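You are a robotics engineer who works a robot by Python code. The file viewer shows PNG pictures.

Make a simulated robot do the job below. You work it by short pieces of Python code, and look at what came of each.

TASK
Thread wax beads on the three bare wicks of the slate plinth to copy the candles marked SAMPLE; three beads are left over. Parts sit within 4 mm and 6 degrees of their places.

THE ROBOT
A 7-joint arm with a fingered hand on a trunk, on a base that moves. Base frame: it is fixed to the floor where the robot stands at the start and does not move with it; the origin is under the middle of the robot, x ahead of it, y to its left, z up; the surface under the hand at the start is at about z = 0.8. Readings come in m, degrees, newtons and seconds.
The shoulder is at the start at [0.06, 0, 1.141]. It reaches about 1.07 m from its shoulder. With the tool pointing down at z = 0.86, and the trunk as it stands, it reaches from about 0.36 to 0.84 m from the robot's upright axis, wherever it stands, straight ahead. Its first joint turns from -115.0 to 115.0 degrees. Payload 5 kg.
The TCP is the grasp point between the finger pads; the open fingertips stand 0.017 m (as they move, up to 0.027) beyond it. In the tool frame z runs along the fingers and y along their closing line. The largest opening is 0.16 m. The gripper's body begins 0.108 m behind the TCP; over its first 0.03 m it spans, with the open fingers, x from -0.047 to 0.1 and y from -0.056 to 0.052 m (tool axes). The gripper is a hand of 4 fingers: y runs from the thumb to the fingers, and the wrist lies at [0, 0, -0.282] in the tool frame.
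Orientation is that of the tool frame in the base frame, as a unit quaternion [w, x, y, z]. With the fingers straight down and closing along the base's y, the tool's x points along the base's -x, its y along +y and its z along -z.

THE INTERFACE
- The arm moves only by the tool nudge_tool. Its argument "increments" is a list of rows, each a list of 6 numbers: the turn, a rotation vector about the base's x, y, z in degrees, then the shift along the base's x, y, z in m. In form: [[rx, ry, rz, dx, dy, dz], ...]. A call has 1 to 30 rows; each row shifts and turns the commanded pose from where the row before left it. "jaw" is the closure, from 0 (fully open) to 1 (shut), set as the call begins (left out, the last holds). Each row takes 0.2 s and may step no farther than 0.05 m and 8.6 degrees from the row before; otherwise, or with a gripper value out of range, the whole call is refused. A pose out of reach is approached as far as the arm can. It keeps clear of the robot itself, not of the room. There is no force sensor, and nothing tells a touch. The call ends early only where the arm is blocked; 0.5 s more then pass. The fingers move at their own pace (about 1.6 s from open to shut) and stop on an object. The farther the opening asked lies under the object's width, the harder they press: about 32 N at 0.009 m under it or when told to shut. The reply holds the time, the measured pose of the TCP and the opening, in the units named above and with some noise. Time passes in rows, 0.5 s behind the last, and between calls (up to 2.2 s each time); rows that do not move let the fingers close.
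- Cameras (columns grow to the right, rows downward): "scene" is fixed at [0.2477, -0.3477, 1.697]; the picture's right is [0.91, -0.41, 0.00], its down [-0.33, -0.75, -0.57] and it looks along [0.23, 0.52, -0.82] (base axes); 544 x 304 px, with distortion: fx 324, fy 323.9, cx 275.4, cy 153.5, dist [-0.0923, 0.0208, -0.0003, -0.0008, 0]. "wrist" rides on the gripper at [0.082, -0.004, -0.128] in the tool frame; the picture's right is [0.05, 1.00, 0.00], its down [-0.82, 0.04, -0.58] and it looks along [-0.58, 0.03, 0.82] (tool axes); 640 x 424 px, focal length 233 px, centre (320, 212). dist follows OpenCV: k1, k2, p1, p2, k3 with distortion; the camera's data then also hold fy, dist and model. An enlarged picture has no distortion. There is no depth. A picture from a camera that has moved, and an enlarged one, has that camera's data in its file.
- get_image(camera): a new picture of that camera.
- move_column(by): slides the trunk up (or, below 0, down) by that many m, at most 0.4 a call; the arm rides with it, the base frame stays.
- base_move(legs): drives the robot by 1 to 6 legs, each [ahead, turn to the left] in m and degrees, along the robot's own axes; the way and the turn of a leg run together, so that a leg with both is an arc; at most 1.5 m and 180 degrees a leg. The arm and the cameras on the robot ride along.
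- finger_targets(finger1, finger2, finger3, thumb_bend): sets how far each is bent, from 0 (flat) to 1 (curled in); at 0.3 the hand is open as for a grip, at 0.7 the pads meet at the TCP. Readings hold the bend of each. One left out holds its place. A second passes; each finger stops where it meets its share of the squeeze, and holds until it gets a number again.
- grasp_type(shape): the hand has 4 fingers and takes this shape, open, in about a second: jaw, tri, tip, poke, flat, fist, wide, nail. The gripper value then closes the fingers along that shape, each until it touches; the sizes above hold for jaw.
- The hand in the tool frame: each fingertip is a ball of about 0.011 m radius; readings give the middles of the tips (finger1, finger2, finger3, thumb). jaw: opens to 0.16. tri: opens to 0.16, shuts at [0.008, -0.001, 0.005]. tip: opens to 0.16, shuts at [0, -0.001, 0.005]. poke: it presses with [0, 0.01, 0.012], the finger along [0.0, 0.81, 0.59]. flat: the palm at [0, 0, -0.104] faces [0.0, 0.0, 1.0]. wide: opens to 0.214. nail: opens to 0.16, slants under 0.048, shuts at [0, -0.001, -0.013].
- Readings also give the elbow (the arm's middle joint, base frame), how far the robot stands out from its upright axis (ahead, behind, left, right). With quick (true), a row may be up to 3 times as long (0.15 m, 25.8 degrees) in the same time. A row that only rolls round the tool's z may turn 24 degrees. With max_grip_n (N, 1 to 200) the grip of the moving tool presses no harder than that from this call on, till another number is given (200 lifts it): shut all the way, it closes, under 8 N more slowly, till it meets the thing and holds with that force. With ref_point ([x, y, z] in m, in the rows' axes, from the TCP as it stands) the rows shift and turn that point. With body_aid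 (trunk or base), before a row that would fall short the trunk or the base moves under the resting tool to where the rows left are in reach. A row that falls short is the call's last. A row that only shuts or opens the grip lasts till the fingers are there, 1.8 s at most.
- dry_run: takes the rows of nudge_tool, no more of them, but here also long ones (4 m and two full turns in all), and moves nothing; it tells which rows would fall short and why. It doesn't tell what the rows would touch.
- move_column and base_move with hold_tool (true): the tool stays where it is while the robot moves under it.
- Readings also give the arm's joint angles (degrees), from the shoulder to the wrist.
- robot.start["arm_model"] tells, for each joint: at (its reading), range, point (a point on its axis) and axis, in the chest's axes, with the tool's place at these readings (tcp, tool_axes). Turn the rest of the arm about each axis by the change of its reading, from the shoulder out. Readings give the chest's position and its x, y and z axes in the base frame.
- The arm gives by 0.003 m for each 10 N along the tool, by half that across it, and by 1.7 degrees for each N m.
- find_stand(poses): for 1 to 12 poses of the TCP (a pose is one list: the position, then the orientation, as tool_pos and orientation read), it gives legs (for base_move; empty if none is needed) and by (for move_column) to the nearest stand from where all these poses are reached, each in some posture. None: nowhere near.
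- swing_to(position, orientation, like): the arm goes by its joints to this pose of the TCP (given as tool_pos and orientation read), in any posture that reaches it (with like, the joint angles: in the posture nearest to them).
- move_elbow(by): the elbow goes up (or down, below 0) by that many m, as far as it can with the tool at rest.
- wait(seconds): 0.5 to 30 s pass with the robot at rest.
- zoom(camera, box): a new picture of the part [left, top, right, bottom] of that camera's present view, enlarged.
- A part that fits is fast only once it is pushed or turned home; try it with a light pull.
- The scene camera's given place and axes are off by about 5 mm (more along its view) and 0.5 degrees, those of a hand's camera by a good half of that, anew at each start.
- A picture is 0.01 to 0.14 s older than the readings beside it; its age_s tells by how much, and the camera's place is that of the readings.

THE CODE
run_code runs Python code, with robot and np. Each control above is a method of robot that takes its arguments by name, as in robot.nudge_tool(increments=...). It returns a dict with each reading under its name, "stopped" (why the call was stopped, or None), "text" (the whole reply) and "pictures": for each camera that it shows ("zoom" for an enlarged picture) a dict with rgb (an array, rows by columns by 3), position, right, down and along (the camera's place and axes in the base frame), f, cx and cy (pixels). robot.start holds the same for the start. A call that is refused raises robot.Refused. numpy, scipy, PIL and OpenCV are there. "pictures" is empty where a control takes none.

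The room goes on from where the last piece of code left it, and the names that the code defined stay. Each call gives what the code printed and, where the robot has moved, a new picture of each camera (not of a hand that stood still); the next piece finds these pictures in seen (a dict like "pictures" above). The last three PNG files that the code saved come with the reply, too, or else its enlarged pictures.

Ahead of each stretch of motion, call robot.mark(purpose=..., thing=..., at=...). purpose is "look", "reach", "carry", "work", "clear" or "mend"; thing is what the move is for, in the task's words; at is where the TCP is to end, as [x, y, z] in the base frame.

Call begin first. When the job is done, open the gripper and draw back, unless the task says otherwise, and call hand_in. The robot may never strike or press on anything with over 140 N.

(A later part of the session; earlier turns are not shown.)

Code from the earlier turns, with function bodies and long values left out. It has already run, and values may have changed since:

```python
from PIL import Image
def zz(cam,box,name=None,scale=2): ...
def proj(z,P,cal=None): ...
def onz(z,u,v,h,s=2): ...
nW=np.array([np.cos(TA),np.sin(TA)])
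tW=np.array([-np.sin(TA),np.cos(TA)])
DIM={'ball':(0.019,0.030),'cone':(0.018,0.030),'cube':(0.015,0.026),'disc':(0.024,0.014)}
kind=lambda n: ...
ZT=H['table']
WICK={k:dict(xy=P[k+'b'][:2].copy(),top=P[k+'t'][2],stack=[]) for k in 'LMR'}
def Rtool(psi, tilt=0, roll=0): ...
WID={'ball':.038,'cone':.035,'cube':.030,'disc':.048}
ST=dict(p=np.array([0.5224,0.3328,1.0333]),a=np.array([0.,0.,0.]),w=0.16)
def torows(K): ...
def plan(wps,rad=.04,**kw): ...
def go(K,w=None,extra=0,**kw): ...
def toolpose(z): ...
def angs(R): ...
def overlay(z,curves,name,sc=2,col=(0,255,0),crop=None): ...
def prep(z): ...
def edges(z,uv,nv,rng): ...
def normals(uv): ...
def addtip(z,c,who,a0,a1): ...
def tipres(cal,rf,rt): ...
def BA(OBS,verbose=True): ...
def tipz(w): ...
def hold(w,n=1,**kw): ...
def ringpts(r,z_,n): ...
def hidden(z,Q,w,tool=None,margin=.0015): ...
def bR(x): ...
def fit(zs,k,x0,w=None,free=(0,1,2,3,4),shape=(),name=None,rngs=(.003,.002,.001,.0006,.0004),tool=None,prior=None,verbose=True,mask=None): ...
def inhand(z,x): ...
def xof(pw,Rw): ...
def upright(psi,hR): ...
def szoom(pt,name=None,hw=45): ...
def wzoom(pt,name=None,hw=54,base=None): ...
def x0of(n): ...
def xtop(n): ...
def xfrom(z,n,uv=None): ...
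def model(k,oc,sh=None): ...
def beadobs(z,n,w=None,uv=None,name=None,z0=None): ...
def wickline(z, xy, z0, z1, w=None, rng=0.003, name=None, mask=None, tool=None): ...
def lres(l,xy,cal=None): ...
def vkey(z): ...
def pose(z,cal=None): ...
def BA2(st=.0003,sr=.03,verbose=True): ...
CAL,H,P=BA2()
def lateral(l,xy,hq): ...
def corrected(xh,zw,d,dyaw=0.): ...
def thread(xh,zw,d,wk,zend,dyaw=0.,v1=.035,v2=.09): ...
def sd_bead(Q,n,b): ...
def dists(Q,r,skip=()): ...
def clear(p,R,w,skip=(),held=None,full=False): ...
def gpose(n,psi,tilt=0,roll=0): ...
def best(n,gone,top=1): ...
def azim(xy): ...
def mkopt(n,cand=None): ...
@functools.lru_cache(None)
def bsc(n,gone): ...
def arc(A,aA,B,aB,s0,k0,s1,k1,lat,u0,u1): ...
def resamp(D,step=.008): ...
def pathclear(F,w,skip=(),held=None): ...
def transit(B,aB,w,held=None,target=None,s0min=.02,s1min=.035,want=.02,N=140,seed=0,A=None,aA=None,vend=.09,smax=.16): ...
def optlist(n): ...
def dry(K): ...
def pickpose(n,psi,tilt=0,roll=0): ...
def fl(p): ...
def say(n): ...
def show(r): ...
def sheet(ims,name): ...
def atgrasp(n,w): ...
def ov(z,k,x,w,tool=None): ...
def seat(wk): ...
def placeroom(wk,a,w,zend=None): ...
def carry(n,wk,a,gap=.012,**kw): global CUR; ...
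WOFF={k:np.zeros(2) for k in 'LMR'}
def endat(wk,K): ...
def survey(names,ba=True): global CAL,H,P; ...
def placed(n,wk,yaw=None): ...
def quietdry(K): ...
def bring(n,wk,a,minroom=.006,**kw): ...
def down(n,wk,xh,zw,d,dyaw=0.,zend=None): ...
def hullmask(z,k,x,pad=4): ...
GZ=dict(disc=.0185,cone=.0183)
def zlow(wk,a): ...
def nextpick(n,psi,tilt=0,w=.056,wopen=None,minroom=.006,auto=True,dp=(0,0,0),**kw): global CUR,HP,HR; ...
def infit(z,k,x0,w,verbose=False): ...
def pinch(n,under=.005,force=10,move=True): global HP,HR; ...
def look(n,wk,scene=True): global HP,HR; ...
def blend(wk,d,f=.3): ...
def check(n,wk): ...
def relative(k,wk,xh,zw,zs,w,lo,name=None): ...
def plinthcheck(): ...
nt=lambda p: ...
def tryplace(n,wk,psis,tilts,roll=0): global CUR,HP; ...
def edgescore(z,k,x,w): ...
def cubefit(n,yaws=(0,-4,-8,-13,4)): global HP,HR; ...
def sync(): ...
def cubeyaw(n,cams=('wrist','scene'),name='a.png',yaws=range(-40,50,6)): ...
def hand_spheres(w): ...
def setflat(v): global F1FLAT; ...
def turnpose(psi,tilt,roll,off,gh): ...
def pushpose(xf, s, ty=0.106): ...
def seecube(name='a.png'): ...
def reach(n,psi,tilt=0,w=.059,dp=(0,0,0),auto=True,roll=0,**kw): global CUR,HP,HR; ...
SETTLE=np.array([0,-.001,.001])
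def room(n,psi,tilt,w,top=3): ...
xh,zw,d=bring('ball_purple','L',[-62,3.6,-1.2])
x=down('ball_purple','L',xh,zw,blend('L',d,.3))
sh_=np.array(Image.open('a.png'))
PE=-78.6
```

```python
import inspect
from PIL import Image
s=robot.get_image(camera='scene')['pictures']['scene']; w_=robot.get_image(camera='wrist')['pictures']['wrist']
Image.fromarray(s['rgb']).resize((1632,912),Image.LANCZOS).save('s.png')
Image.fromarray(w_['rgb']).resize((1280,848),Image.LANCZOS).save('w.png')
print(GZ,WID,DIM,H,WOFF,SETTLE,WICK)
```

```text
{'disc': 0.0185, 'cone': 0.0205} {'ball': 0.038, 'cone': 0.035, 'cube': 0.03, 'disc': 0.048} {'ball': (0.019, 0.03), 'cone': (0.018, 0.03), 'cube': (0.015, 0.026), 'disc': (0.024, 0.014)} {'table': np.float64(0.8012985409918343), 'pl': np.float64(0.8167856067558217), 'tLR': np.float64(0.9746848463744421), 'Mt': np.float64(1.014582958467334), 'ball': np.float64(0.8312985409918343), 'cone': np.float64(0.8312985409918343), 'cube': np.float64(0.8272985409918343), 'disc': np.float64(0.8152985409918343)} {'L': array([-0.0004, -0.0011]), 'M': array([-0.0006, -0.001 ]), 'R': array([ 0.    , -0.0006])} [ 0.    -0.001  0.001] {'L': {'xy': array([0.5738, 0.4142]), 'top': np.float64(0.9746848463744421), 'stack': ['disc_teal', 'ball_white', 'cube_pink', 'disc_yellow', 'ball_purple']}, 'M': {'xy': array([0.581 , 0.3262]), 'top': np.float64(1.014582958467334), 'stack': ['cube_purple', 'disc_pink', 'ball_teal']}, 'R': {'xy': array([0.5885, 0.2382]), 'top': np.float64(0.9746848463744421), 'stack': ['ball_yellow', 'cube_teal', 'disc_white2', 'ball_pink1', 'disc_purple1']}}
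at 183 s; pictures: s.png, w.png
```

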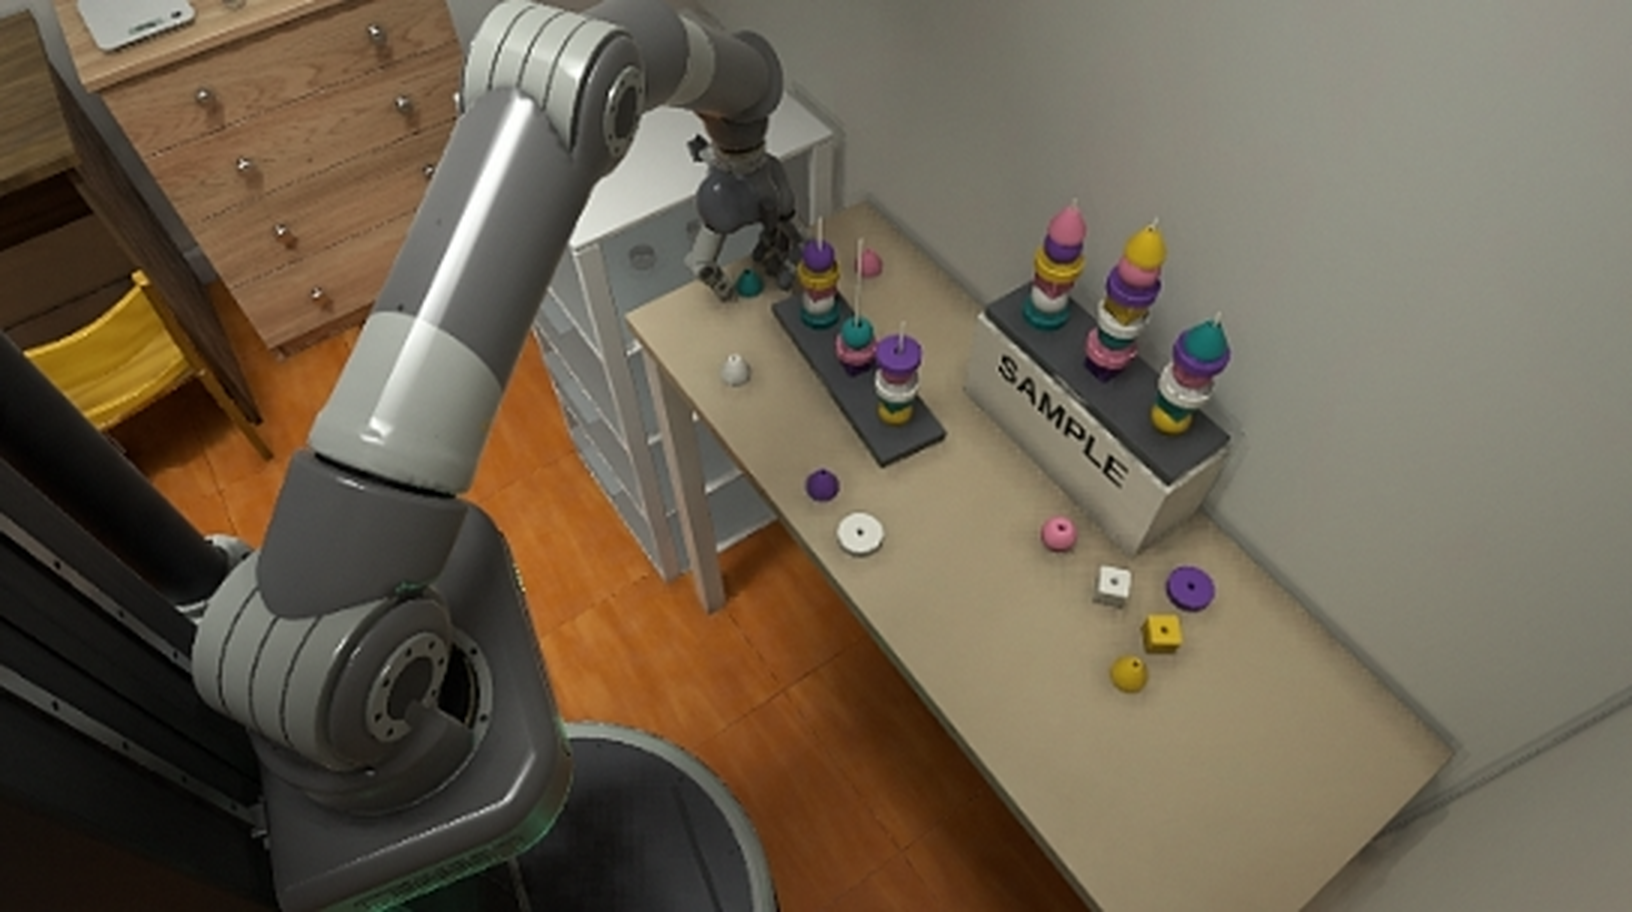

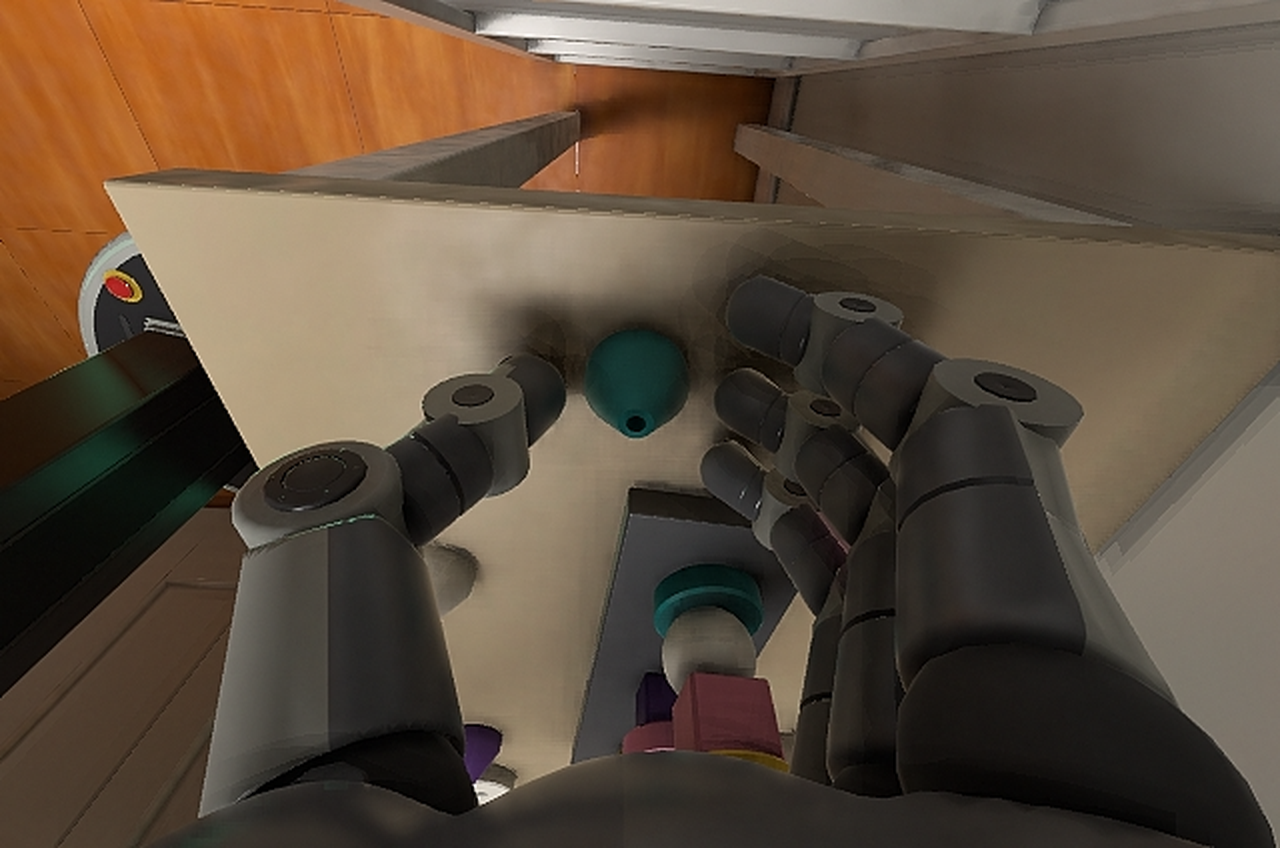

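```python
zA=zz('wrist',[30,70,190,260],'e.png')
tp,tR=toolpose(zA); print('tool by camera',tp,'cmd',ST['p'])
def edgefit(z,n0,t0,t1,rng=.006,name=None):
    ts=np.linspace(t0,t1,40); Q=np.c_[np.outer(np.full(40,n0),nW)+np.outer(ts,tW),np.full(40,ZT)]
    uv=proj(z,Q); d=proj(z,Q+np.r_[tW,0]*1e-4)-uv; d/=np.linalg.norm(d,axis=1)[:,None]; nv=np.c_[d[:,1],-d[:,0]]
    ppm=np.linalg.norm(proj(z,Q+np.r_[nW,0]*1e-3)-uv,axis=1).mean()*1e3
    h,w=z['rgb'].shape[:2]; ok=(uv[:,0]>5)&(uv[:,0]<w-5)&(uv[:,1]>5)&(uv[:,1]<h-5)
    e,g=edges(z,uv[ok],nv[ok],rng*ppm); Pn=np.array([onz(z,u[0],u[1],ZT) for u in e])
    out=np.c_[Pn[:,:2]@nW,Pn[:,:2]@tW,g]
    if name: Image.fromarray(overlay(z,[np.c_[Pn[:,:2],np.full(len(Pn),ZT)]],None)).save(name)
    return out
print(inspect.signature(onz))
```

```text
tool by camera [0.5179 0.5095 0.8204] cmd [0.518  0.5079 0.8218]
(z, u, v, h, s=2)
at 183 s; pictures: e.png
```

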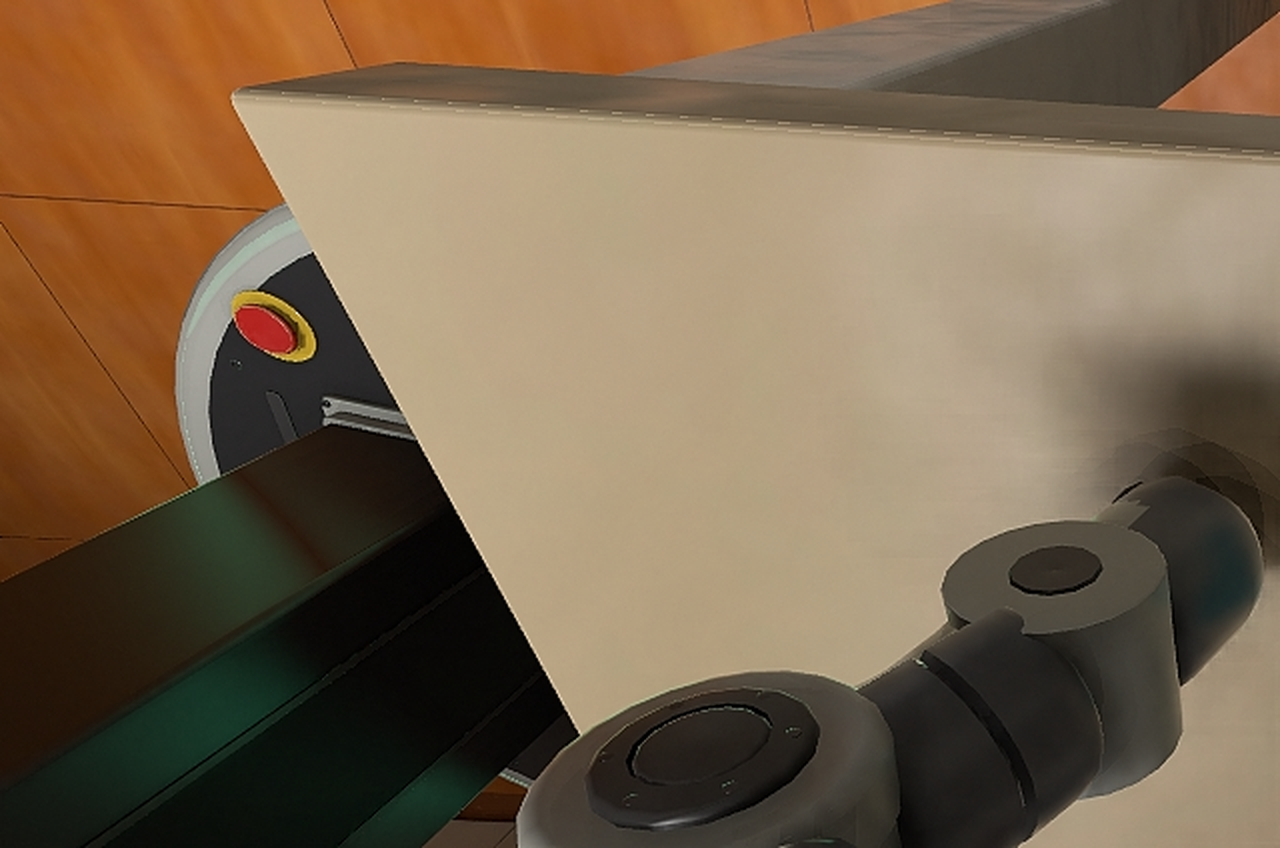

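```python
for (u,v) in [(237,110),(300,222),(430,455),(575,728)]:
    print(nt(onz(zA,u,v,ZT,1)), nt(onz(zA,u,v,ZT-.001,1)))
print(zA['rgb'].shape)
z=zz('wrist',[240,140,400,246]); x,_=fit(z,'cone',x0of('cone_teal'),w=ST['w'],free=(0,1),verbose=False); print('cone',nt(x[:3]), 'hand', nt(ST['p']))
def edgepose(xy,roll=-26.5,psi=-78.6,zc=.006,out=.0028):
    R=Rtool(psi,0,roll); e=Rtool(psi)[:2,1]
    return np.r_[xy-e*out,ZT+.0012+zc]-R@np.array([0,-.001,.005]),np.array([psi,0,roll])
xyE=nW*.467+tW*.394
pE,aE=edgepose(xyE); print(pE,aE)
D=clear(pE,Rtool(*aE),.044,skip=('cone_teal',),full=True); print(sorted([(round(v*1e3),k) for k,v in D.items()])[:5])
K=plan([(np.r_[xyE,ST['p'][2]],ST['a']),(pE,aE)],rad=.001); print(len(K),quietdry(K))
print(ST['r']['text'])
```

```text
[0.478  0.4354 0.8013] [0.4772 0.4351 0.8003]
[0.4818 0.403  0.8013] [0.481  0.4025 0.8003]
[0.4939 0.2961 0.8013] [0.4931 0.2949 0.8003]
[ 0.5245 -0.0276  0.8013] [ 0.524  -0.0311  0.8003]
(424, 640, 3)
cone [0.6072 0.3966 0.8013] hand [0.6082 0.3955 0.8218]
[0.3759 0.4777 0.8134] [-78.6   0.  -26.5]
[(32, 'shelf'), (54, 'cone_white'), (98, 'plinth'), (122, 'disc_teal'), (123, 'disc_yellow')]
11 True
time: 182.8
tool_pos: [0.5178, 0.509, 0.8199]
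orientation: [0.001, 0.632, 0.775, -0.002]
gripper_width: 0.0485
shape: jaw
bend: [0.58, 0.58, 0.58, 0.58]
fingertips: [[0.0297, 0.0342, 0.0059], [-0.0003, 0.0345, 0.0064], [-0.0301, 0.0338, 0.0064], [-0.0001, -0.037, 0.0038]]
joint angles: [-43.9, 58.5, 7.2, 69.3, -24.4, 61.8, 24.2]
elbow: [0.3087, 0.2461, 1.3117]
joints allow a turn about the tool's z of: [200.0, -210.0]
trunk travel left (down, up): [-0.75, 0.24]
robot x, y, heading: [0.0049, 0.0001, 0.0]
stands out: [0.605, 0.302, 0.615, 0.345]
chest position: [0.0007, -0.0016, 1.1404]
chest axes: [[1.0, 0.0, -0.0001], [0.0, 1.0, -0.0002], [0.0001, 0.0002, 1.0]]
at 183 s; pictures: scene, wrist, 398_zoom.png
```

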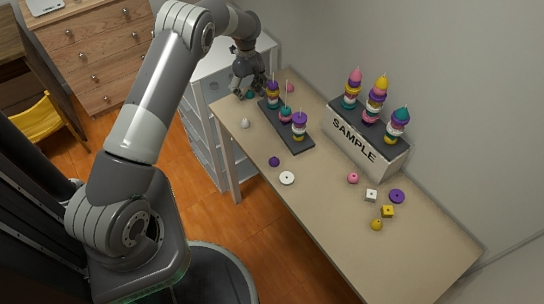

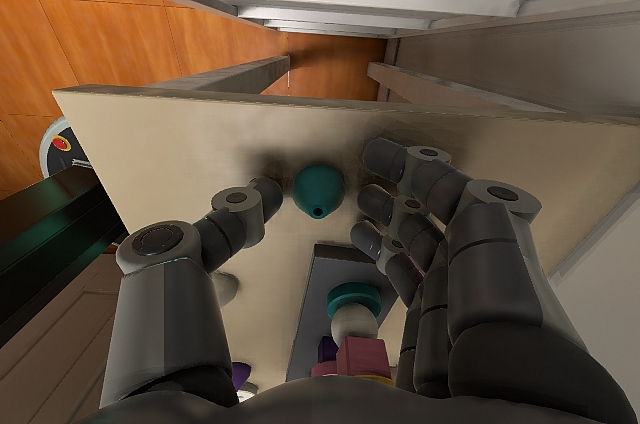

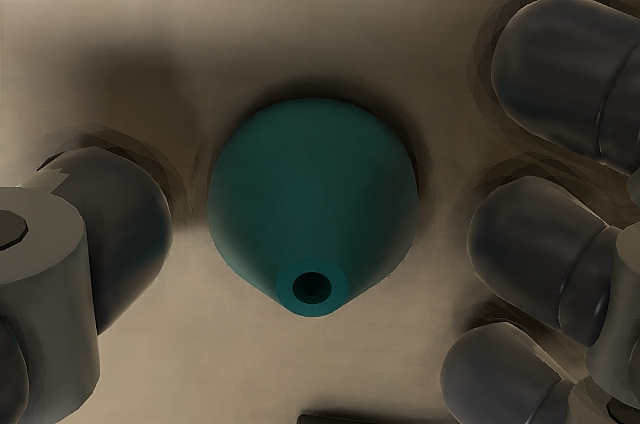

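```python
for (u,v) in [(237,110),(300,222),(430,455),(575,728)]:
    print(nt(onz(zA,u,v,ZT,2)), nt(onz(zA,u,v,ZT-.001,2)))
for (u,v) in [(600,124),(1000,150),(600,108),(1000,133)]: print(nt(onz(zA,u,v,ZT,2)))
```

```text
[0.4543 0.4474 0.8013] [0.4533 0.4472 0.8003]
[0.4546 0.4338 0.8013] [0.4535 0.4335 0.8003]
[0.455  0.3996 0.8013] [0.454  0.3991 0.8003]
[0.4544 0.3446 0.8013] [0.4534 0.3437 0.8003]
[0.4996 0.4485 0.8013]
[0.55   0.4485 0.8013]
[0.5003 0.4504 0.8013]
[0.5503 0.4505 0.8013]
at 183 s; pictures: none, as the robot has not moved
```

```python
robot.mark(purpose='reach',thing=say('cone_teal'),at=fl(ST['p']))
r=hold(.029,max_grip_n=8)
z=zz('wrist',[255,145,385,231]); tp,tR=toolpose(z); x=x0of('cone_teal'); x[:2]=tp[:2]
x=infit(z,'cone',x,ST['w'],True); HP,HR=inhand(z,x); print(HP*1e3,nt(x[:3]),r['fingertips'])
sheet([ov(z,'cone',x,ST['w'])],'a.png')
```

```text
t 184.5 None tool [0.518, 0.509, 0.8203] w 0.0294 tips [[0.0215, 0.0059], [0.0233, 0.0062], [0.0223, 0.0067], [-0.0257, 0.0034]] J [-43.9, 58.4, 7.2, 69.4, -24.4, 61.7, 24.2]
cone foot [0.5178 0.5092 0.8018] tilt rx,ry [-0.05  0.16] yaw 0.0 med px 0.09 n 154 []
[-0.3708 -0.3836 18.9966] [0.6082 0.3968 0.8018] [[0.0298, 0.0215, 0.0059], [-0.0001, 0.0233, 0.0062], [-0.0298, 0.0223, 0.0067], [0.0001, -0.0257, 0.0034]]
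at 185 s; pictures: scene, wrist, a.png
```

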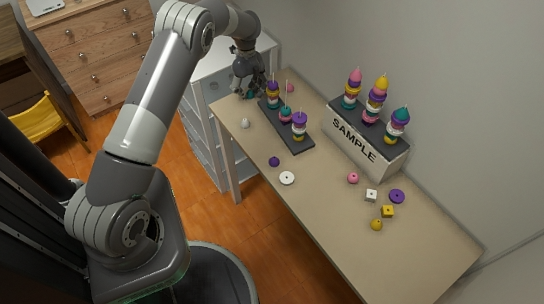

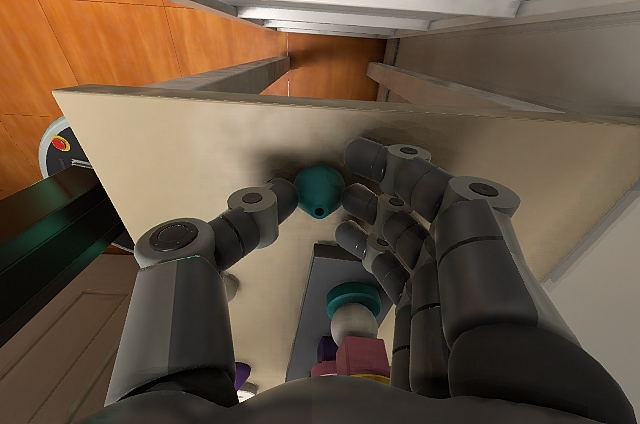

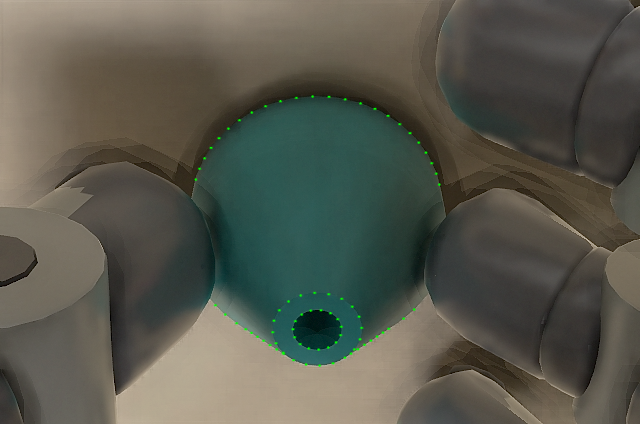

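```python
pS=ST['p']-np.r_[nW,0]*(.6082-.4668)
K=plan([(pS,ST['a'])],vmax=.10,acc=.22); c,ks=pathclear(resamp(K,.005),ST['w'],('cone_teal',)); print(len(K),c.min(),ks[c.argmin()]); assert quietdry(K)
robot.mark(purpose='carry',thing=say('cone_teal'),at=fl(pS)); r=go(K)
z=zz('wrist',[255,145,385,231]); tp,tR=toolpose(z)
x=infit(z,'cone',xof(tp+tR@HP,tR@HR),ST['w'],True); HP,HR=inhand(z,x); print(HP*1e3,nt(x[:3]),r['fingertips'])
zB=zz('wrist',[220,80,400,200])
sheet([ov(z,'cone',x,ST['w']),zB['rgb']],'a.png')
```

```text
11 0.011134162716201932 plinth
cmd [0.3794 0.48   0.8218] [-78.6   0.    0. ] 10 rows
t 187.0 None tool [0.3794, 0.4812, 0.8222] w 0.0285 tips [[0.0229, 0.0067], [0.0233, 0.0062], [0.0239, 0.0058], [-0.0274, 0.0042]] J [-50.9, 45.3, 7.4, 96.3, -20.3, 45.3, 39.3]
cone foot [0.3788 0.4803 0.8017] tilt rx,ry [-0.11  0.05] yaw -0.1 med px 0.1 n 153 []
[-1.1663 -0.879  20.3394] [0.4662 0.396  0.8017] [[0.0299, 0.0229, 0.0067], [-0.0001, 0.0233, 0.0062], [-0.03, 0.0239, 0.0058], [-0.0001, -0.0274, 0.0042]]
at 187 s; pictures: scene, wrist, a.png
```

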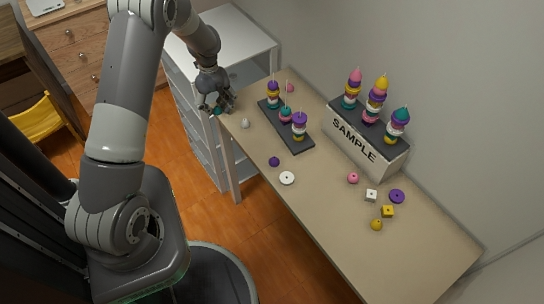

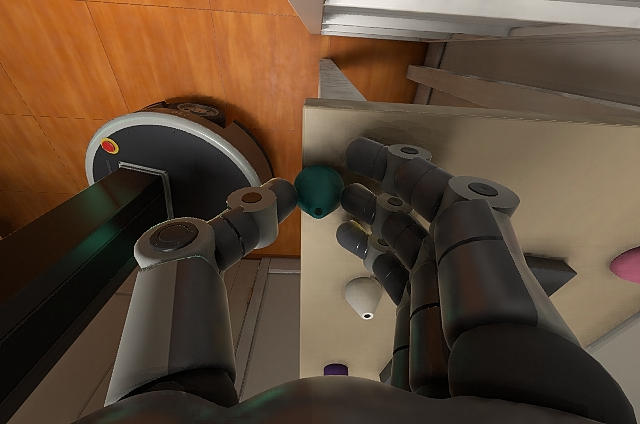

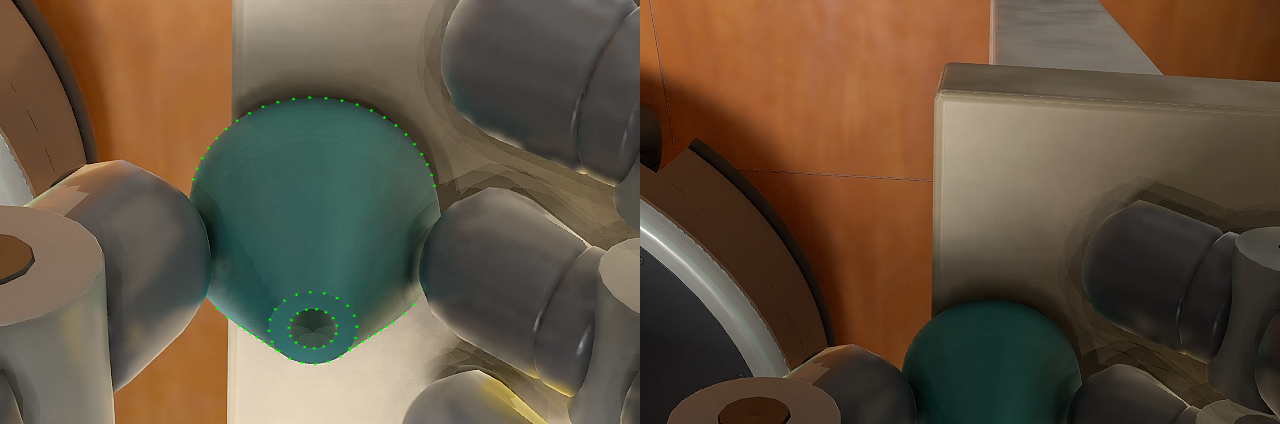

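```python
print('edge',nt(onz(z,231.5,50,ZT,1)),nt(onz(z,228,400,ZT,1)))
def rollpath(foot,hp0,hp1,a0,a1,n=5):
    s=np.linspace(0,1,n+1); s=.35*s+.65*s*s*(3-2*s); K=[]
    for u in s:
        a=a0+(a1-a0)*u; K.append(np.r_[foot-Rtool(*a)@(hp0+(hp1-hp0)*u),a])
    return np.array(K)
def conegap(K,foot,w):
    out=[]
    for k in resamp(K,.001):
        R=Rtool(*k[3:]); g=[]
        for c,rr in(((0,.010+w/2,.006),.0105),((0,-.012-w/2,.004),.012)):
            q=k[:3]+R@c-foot; P2=np.array([np.hypot(*q[:2]),q[2]]); V=np.array([[0,0],[.018,0],[.018,.009],[.0055,.03]]); ds=[]
            for A_,B_ in zip(V[:-1],V[1:]):
                t=np.clip((P2-A_)@(B_-A_)/((B_-A_)@(B_-A_)),0,1); ds.append(np.linalg.norm(P2-A_-t*(B_-A_)))
            g.append(min(ds)-rr)
        out.append(g)
    return np.array(out)*1e3
footc=ST['p']+Rtool(*ST['a'])@HP; HPE=np.array([-.0005,-.001,.0124]); RO=-28.5
K=rollpath(footc,HP,HPE,ST['a'],np.array([ST['a'][0],0,RO])); K[0,:3]=ST['p']; print(K.round(4))
g=conegap(K,footc,.045); print(g.min(0),g[0],g[-1]); print(np.linalg.norm(np.diff(K[:,3:],axis=0),axis=1),quietdry(K))
th=K[-1,:3]+Rtool(*K[-1,3:])@[0,-.012-.016,.004]; print('thumb centre when shut',nt(th),nt(footc))
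```

```text
edge [0.454  0.4196 0.8013] [0.4543 0.3593 0.8013]
[[  0.3794   0.48     0.8218 -78.6      0.       0.    ]
 [  0.3781   0.4796   0.8207 -78.6      0.      -3.9216]
 [  0.3763   0.4791   0.8187 -78.6      0.     -10.5108]
 [  0.3749   0.4786   0.8163 -78.6      0.     -17.9892]
 [  0.374    0.4783   0.8141 -78.6      0.     -24.5784]
 [  0.3737   0.4781   0.8128 -78.6      0.     -28.5   ]]
[3.16   5.0186] [5.7988 5.2776] [3.16   5.6856]
[3.9216 6.5892 7.4784 6.5892 3.9216] True
thumb centre when shut [0.4381 0.3948 0.796 ] [0.4659 0.3943 0.8015]
at 187 s; pictures: scene, wrist
```

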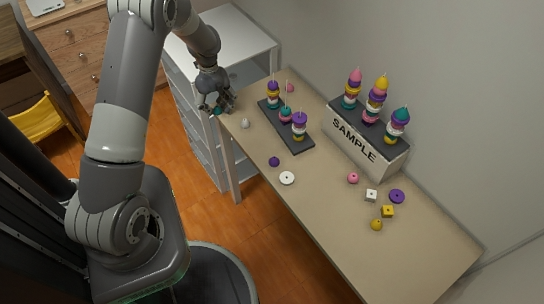

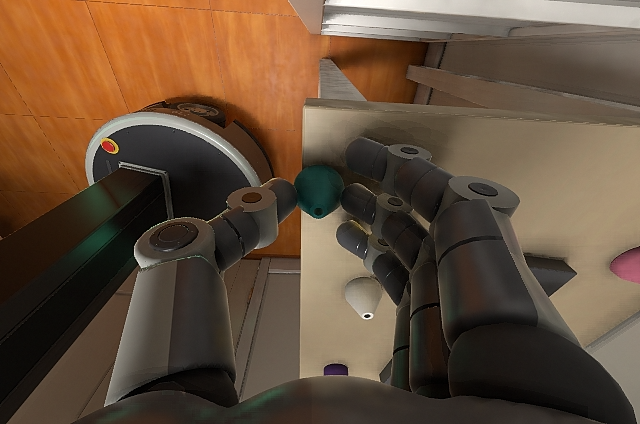

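```python
robot.mark(purpose='reach',thing=say('cone_teal'),at=fl(K[-1,:3])); xprev=x.copy(); r=go(K,w=.045,max_grip_n=10)
z=zz('wrist',[250,150,390,243]); tp,tR=toolpose(z)
x,_=fit(z,'cone',np.r_[xprev[:3],0,0,0],w=ST['w'],free=(0,1,2)); HP,HR=inhand(z,x); print(HP*1e3,nt(x[:3]),angs(tR),r['fingertips'])
sheet([ov(z,'cone',x,ST['w']),szoom(x[:3]+[0,0,.01],hw=30)['rgb']],'a.png')
```

```text
cmd [0.3737 0.4781 0.8128] [-78.6   0.  -28.5] 5 rows
t 188.5 None tool [0.3739, 0.4794, 0.8115] w 0.0455 tips [[0.0326, 0.0062], [0.035, 0.0069], [0.0312, 0.006], [-0.0351, 0.0047]] J [-89.0, 45.3, -24.9, 113.6, -40.8, 14.0, 94.1]
cone foot [0.378  0.4793 0.8021] tilt rx,ry [0. 0.] yaw 0.0 med px 0.23 n 178 []
[-0.8341 -1.7688 10.985 ] [0.4653 0.3952 0.8021] [-78.5856  -0.1079 -28.322 ] [[0.0296, 0.0326, 0.0062], [0.0005, 0.035, 0.0069], [-0.0301, 0.0312, 0.006], [0.0001, -0.0351, 0.0047]]
at 189 s; pictures: scene, wrist, a.png
```

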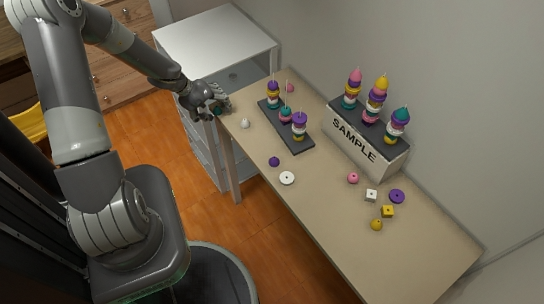

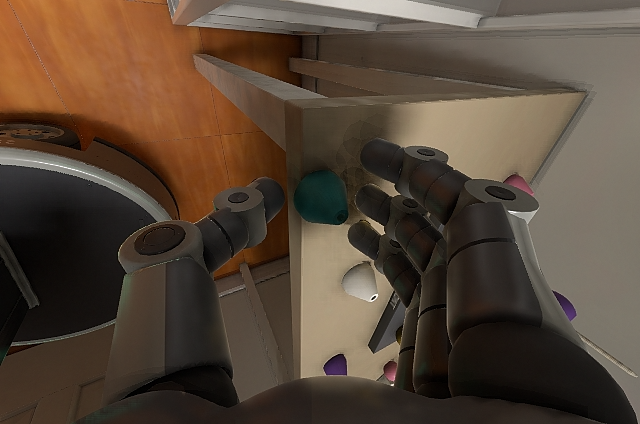

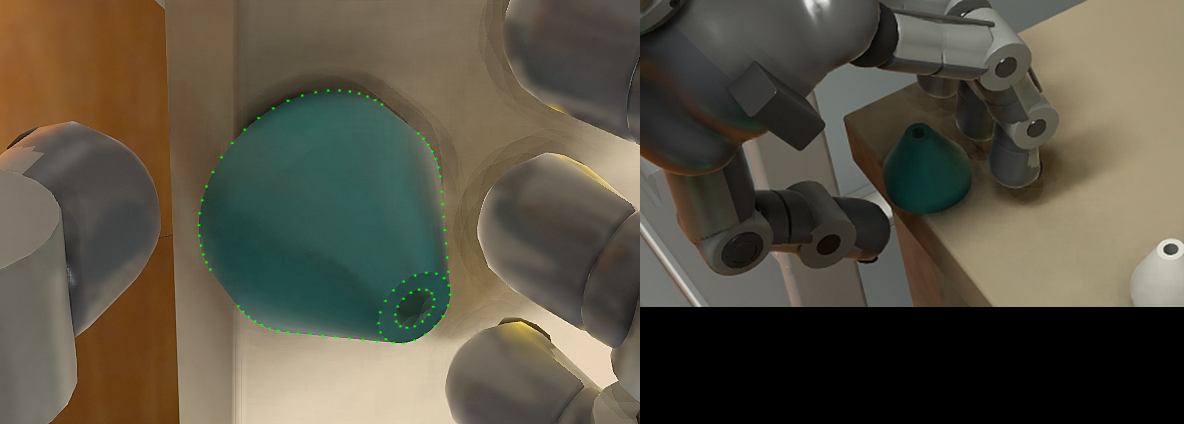

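```python
r=hold(.0305,max_grip_n=10)
z=zz('wrist',[255,155,385,241]); tp,tR=toolpose(z); hp=HP.copy(); hp[1]+=.001
x=infit(z,'cone',xof(tp+tR@hp,tR@HR),ST['w'],True); HP,HR=inhand(z,x); print(HP*1e3,nt(x[:3]),angs(tR),r['fingertips'])
sheet([ov(z,'cone',x,ST['w']),szoom(x[:3]+[0,0,.01],hw=24)['rgb']],'a.png')
```

```text
t 189.8 None tool [0.3736, 0.4794, 0.8114] w 0.0304 tips [[0.0222, 0.0047], [0.0286, 0.007], [0.022, 0.0047], [-0.0257, 0.0024]] J [-89.2, 45.4, -25.0, 113.5, -40.8, 14.1, 94.1]
cone foot [0.3783 0.4785 0.8023] tilt rx,ry [-0.76  3.49] yaw -0.0 med px 0.2 n 151 []
[-0.945  -0.1396 10.2769] [0.4654 0.3943 0.8023] [-78.6093  -0.1245 -28.5083] [[0.0305, 0.0222, 0.0047], [-0.0004, 0.0286, 0.007], [-0.0302, 0.022, 0.0047], [0.0002, -0.0257, 0.0024]]
at 190 s; pictures: scene, wrist, a.png
```

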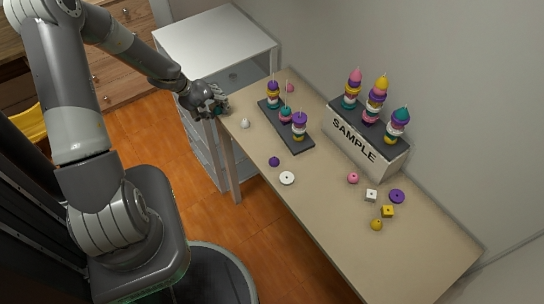

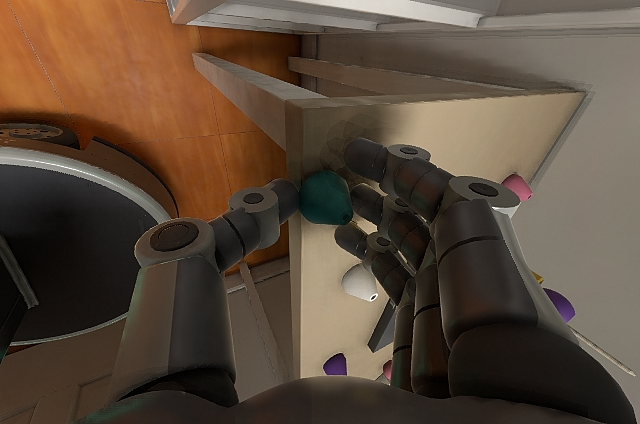

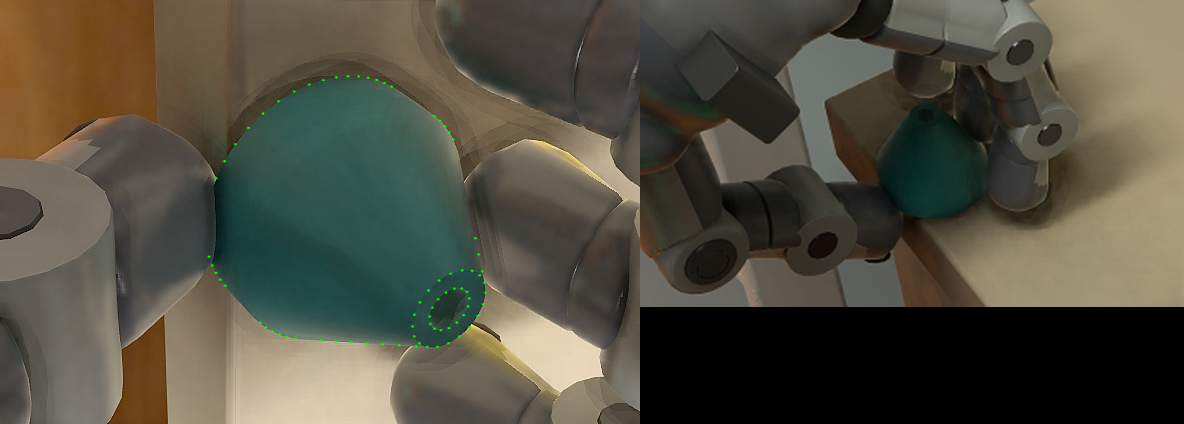

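```python
pL=ST['p']+[0,0,.012]; K=plan([(pL,ST['a'])],vmax=.04,acc=.2); assert quietdry(K)
robot.mark(purpose='carry',thing=say('cone_teal'),at=fl(pL)); r=go(K)
z=zz('wrist',[255,155,385,241]); tp,tR=toolpose(z)
x=infit(z,'cone',xof(tp+tR@HP,tR@HR),ST['w'],True); HP,HR=inhand(z,x); print(HP*1e3,nt(x[:3]),angs(tR),r['fingertips'])
sheet([ov(z,'cone',x,ST['w']),szoom(x[:3]+[0,0,.01],hw=24)['rgb']],'a.png')
```

```text
cmd [0.3737 0.4781 0.8248] [-78.6   0.  -28.5] 3 rows
t 190.9 None tool [0.3738, 0.479, 0.8227] w 0.0318 tips [[0.0244, 0.0059], [0.027, 0.0062], [0.025, 0.0066], [-0.0283, 0.0042]] J [-88.8, 43.8, -24.5, 113.7, -41.0, 15.5, 92.7]
cone foot [0.3772 0.4802 0.81  ] tilt rx,ry [-0.31  0.8 ] yaw 0.0 med px 0.16 n 146 []
[-0.9961 -1.8323 10.8727] [0.4647 0.3962 0.81  ] [-78.5762  -0.1802 -28.5401] [[0.0299, 0.0244, 0.0059], [0.0001, 0.027, 0.0062], [-0.029, 0.025, 0.0066], [-0.0005, -0.0283, 0.0042]]
at 191 s; pictures: scene, wrist, a.png
```

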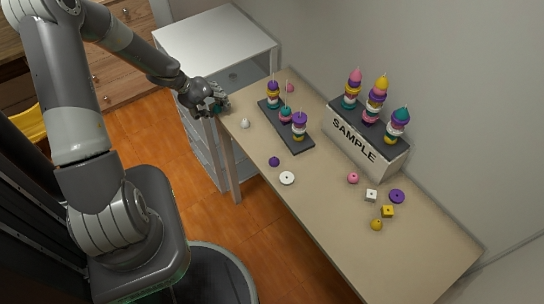

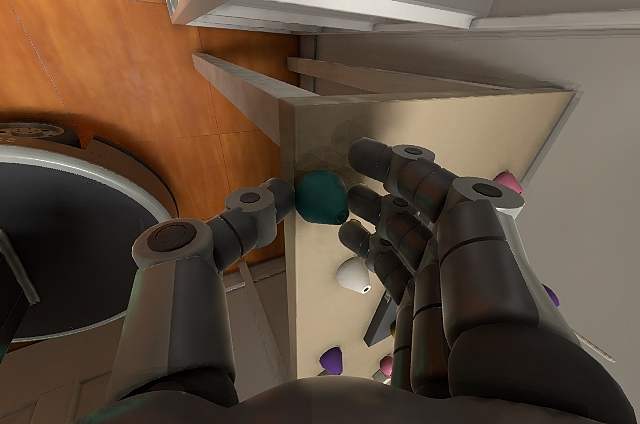

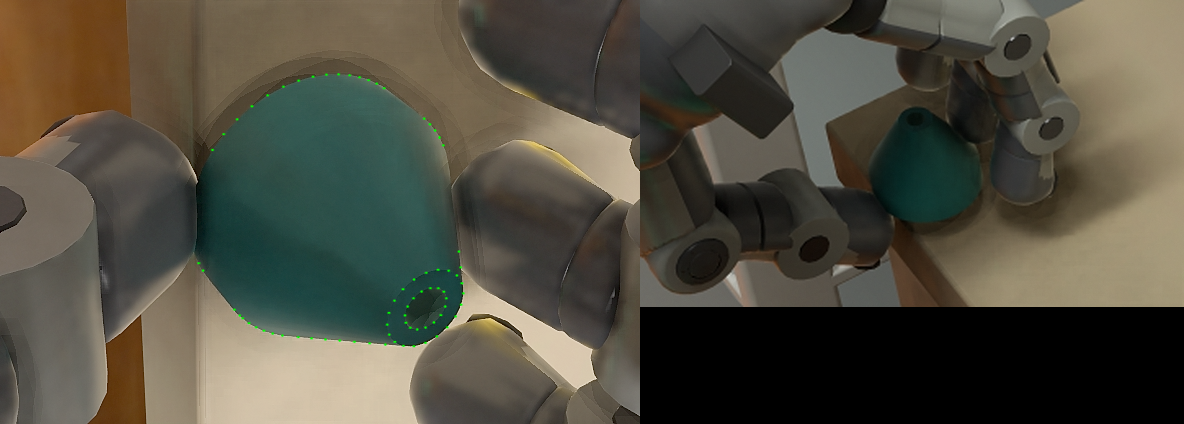

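```python
z=zz('wrist',[255,155,385,241]); tp,tR=toolpose(z)
x=infit(z,'cone',xof(tp+tR@HP,tR@HR),ST['w'],True); HP,HR=inhand(z,x); print(HP*1e3)
for psi in(-60,-70,-78.6,-90):
    a=upright(psi,HR); zend=seat('R')+.02-(Rtool(*a)@HP)[2]; print(a.round(1),placeroom('R',a,.05,zend))
a=upright(-72,HR); K=carry('cone_teal','R',a); print(K.round(3)); print(robot.dry_run(increments=torows(K))['text'])
```

```text
cone foot [0.3772 0.4802 0.81  ] tilt rx,ry [-0.3  0.8] yaw 0.0 med px 0.18 n 146 []
[-0.9951 -1.8333 10.8741]
[-60.   -0.3 -29.4] (36, 'wickM')
[-70.   -0.3 -29.4] (42, 'wickM')
[-78.6  -0.3 -29.4] (48, 'wickM')
[-90.   -0.3 -29.4] (56, 'wickM')
room at the wick (42, 'wickM')
path [ 0.03   0.087  0.004  0.063 -0.018  0.178  0.999] 13 rows, top 1.020 least room 11.1 mm to wickR at [  0.585   0.237   0.998 -72.     -0.314 -29.384]
[[  0.374   0.478   0.825 -78.6     0.    -28.5  ]
 [  0.374   0.478   0.835 -78.6     0.    -28.5  ]
 [  0.374   0.477   0.862 -78.6     0.    -28.5  ]
 [  0.385   0.458   0.899 -78.6     0.    -28.5  ]
 [  0.403   0.428   0.928 -78.252  -0.017 -28.547]
 [  0.425   0.397   0.953 -77.409  -0.057 -28.66 ]
 [  0.45    0.364   0.974 -76.346  -0.107 -28.802]
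 [  0.478   0.333   0.992 -75.178  -0.163 -28.958]
 [  0.508   0.302   1.007 -74.022  -0.218 -29.113]
 [  0.538   0.274   1.017 -73.076  -0.263 -29.24 ]
 [  0.562   0.254   1.02  -72.493  -0.291 -29.318]
 [  0.578   0.242   1.015 -72.184  -0.305 -29.359]
 [  0.585   0.238   1.005 -72.017  -0.313 -29.382]
 [  0.585   0.237   0.998 -72.     -0.314 -29.384]]
every row is in reach
fingertips at the last pose, as now bent (base frame): [[0.599, 0.274, 1.005], [0.61, 0.246, 1.006], [0.618, 0.217, 1.004], [0.563, 0.231, 0.98]]
at 191 s; pictures: scene, wrist, 424_zoom.png
```

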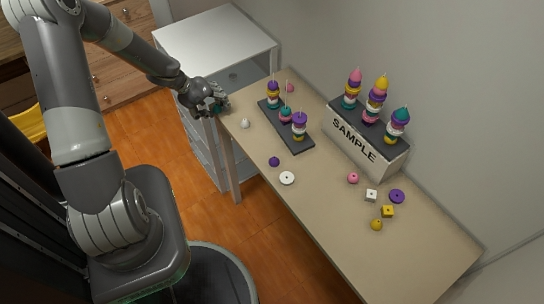

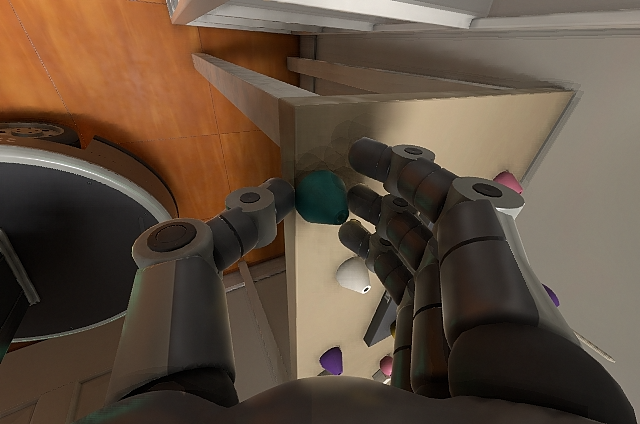

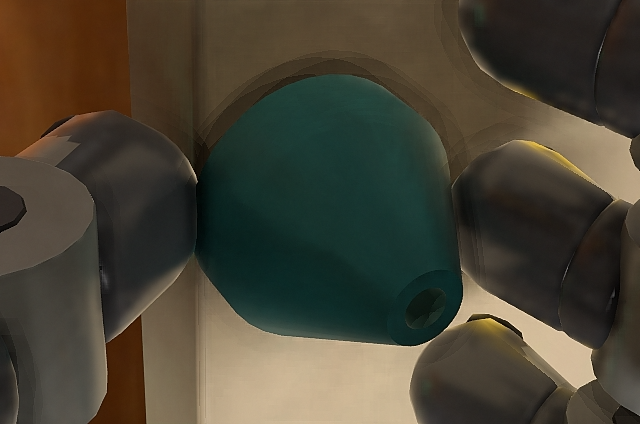

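```python
SETTLE0=SETTLE.copy(); SETTLE=np.zeros(3)
xh,zw,d=bring('cone_teal','R',upright(-72,HR),gap=.011)
SETTLE=SETTLE0.copy()
```

```text
room at the wick (42, 'wickM')
path [ 0.03   0.04   0.004  0.046 -0.03   0.007  0.875] 13 rows, top 1.009 least room 9.7 mm to wickR at [  0.585   0.237   0.996 -72.     -0.314 -29.384]
cmd [0.5847 0.2374 0.9961] [-72.      -0.3142 -29.3841] 13 rows
t 193.9 None tool [0.5851, 0.2405, 0.9952] w 0.0304 tips [[0.0244, 0.0059], [0.027, 0.0062], [0.0261, 0.0071], [-0.0298, 0.0035]] J [-32.1, 15.8, -6.2, 121.6, -13.7, 15.7, 13.7]
cone foot [0.5899 0.2407 0.9841] tilt rx,ry [ 0.13 -0.95] yaw 6.4 med px 0.16 n 147 []
 reading-cmd [ 1.1  3.  -1. ] in hand [-1.01 -1.83 11.52] foot over tip 10.4
 wrist: wick-bead -2.62 mm along [0.5441 0.839 ] (map -2.83) n 40 len 24 dia 3.5
 scene: wick-bead 0.40 mm along [-0.8611  0.5084] (map -0.03) n 37 dia 3.6 bead shift [ 0.4 -0.2]
 => [-1.66 -2.05] map: [-1.41 -2.46] lines 2
 wick in the command frame - map [-1.35 -2.56]
at 194 s; pictures: scene, wrist, a.png
```

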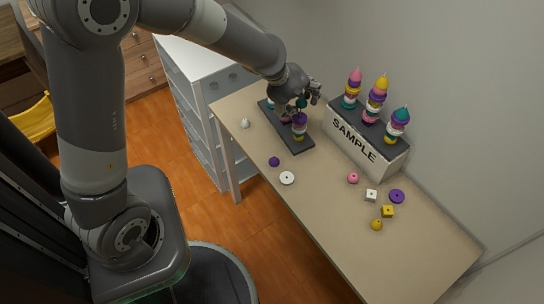

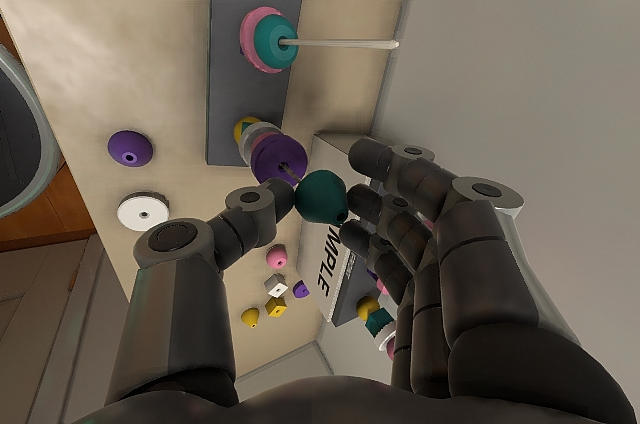

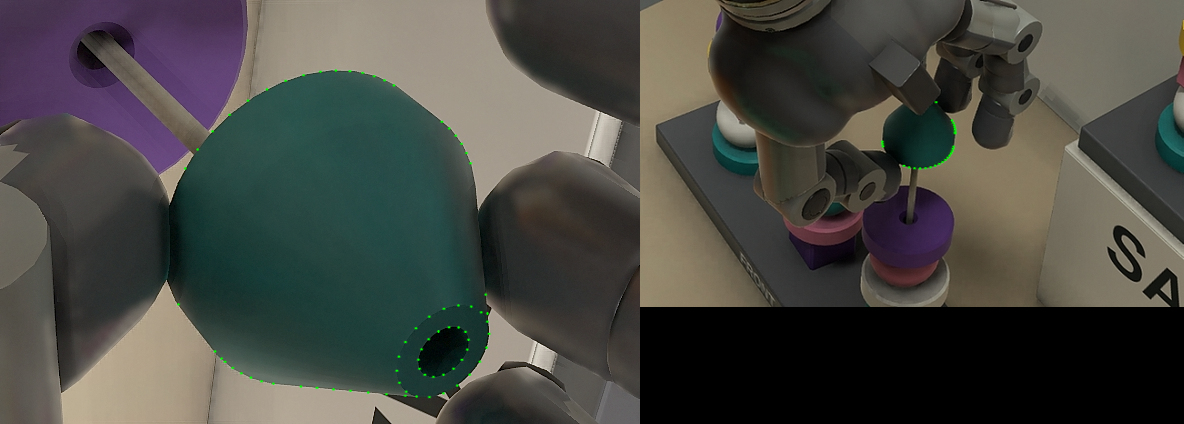

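```python
p1,a1=corrected(xh,zw,blend('R',d,.2)); p1=p1-[0,0,.006]; print(p1,a1)
K=plan([(p1,a1)],vmax=.03,acc=.2); go(K); xh,zw,d=look('cone_teal','R')
```

```text
[0.5834 0.2357 0.9901] [-72.0065  -0.4809 -28.4419]
cmd [0.5834 0.2357 0.9901] [-72.0065  -0.4809 -28.4419] 2 rows
t 194.8 None tool [0.5834, 0.2363, 0.9887] w 0.0304 tips [[0.0244, 0.0059], [0.027, 0.0062], [0.0261, 0.0071], [-0.0298, 0.0035]] J [-31.0, 16.5, -5.3, 121.2, -13.2, 16.6, 12.6]
cone foot [0.5868 0.2375 0.9777] tilt rx,ry [-0.16  0.27] yaw 6.4 med px 0.13 n 146 []
 reading-cmd [-0.6  1.5 -1.4] in hand [-1.02 -1.83 11.53] foot over tip 4.4
 wrist: wick-bead 0.68 mm along [0.5252 0.851 ] (map 1.48) n 40 len 16 dia 3.5
 scene: wick-bead 0.45 mm along [-0.8611  0.5084] (map -1.08) n 25 dia 3.7 bead shift [1.9 0.1]
 => [-0.    0.82] map: [1.67 0.7 ] lines 2
 wick in the command frame - map [-1.08 -1.36]
at 195 s; pictures: scene, wrist, a.png
```

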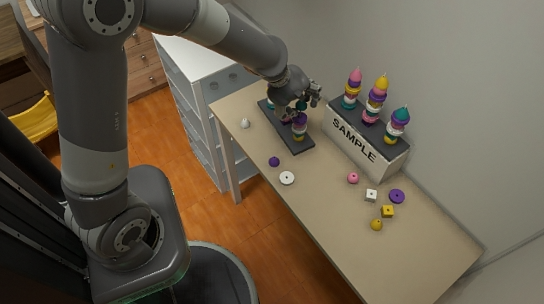

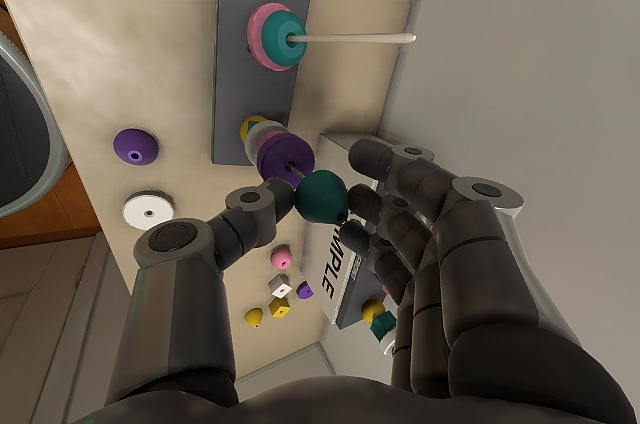

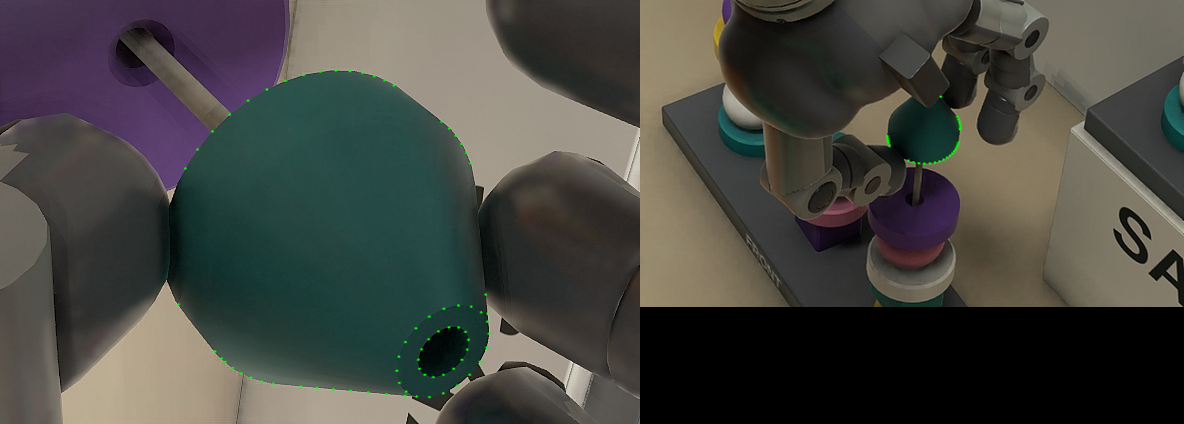

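```python
zend=seat('R')+.0205-(Rtool(*ST['a'])@HP)[2]
x=down('cone_teal','R',xh,zw,d*.9,zend=zend)
```

```text
room 43.7 wickM
cmd [0.5834 0.2364 0.9623] [-72.0037  -0.5534 -28.7524] 5 rows
t 196.1 None tool [0.5831, 0.2359, 0.9625] w 0.0304 tips [[0.0244, 0.0059], [0.027, 0.0062], [0.0261, 0.0071], [-0.0298, 0.0035]] J [-30.9, 19.4, -5.6, 122.4, -12.0, 11.4, 14.2]
moved in the pinch (mm) [ 0.03 -0.03 -0.03] lean [0.4 0.1] yaw 6.4 foot over seat 20.5
at 196 s; pictures: scene, wrist, a.png
```

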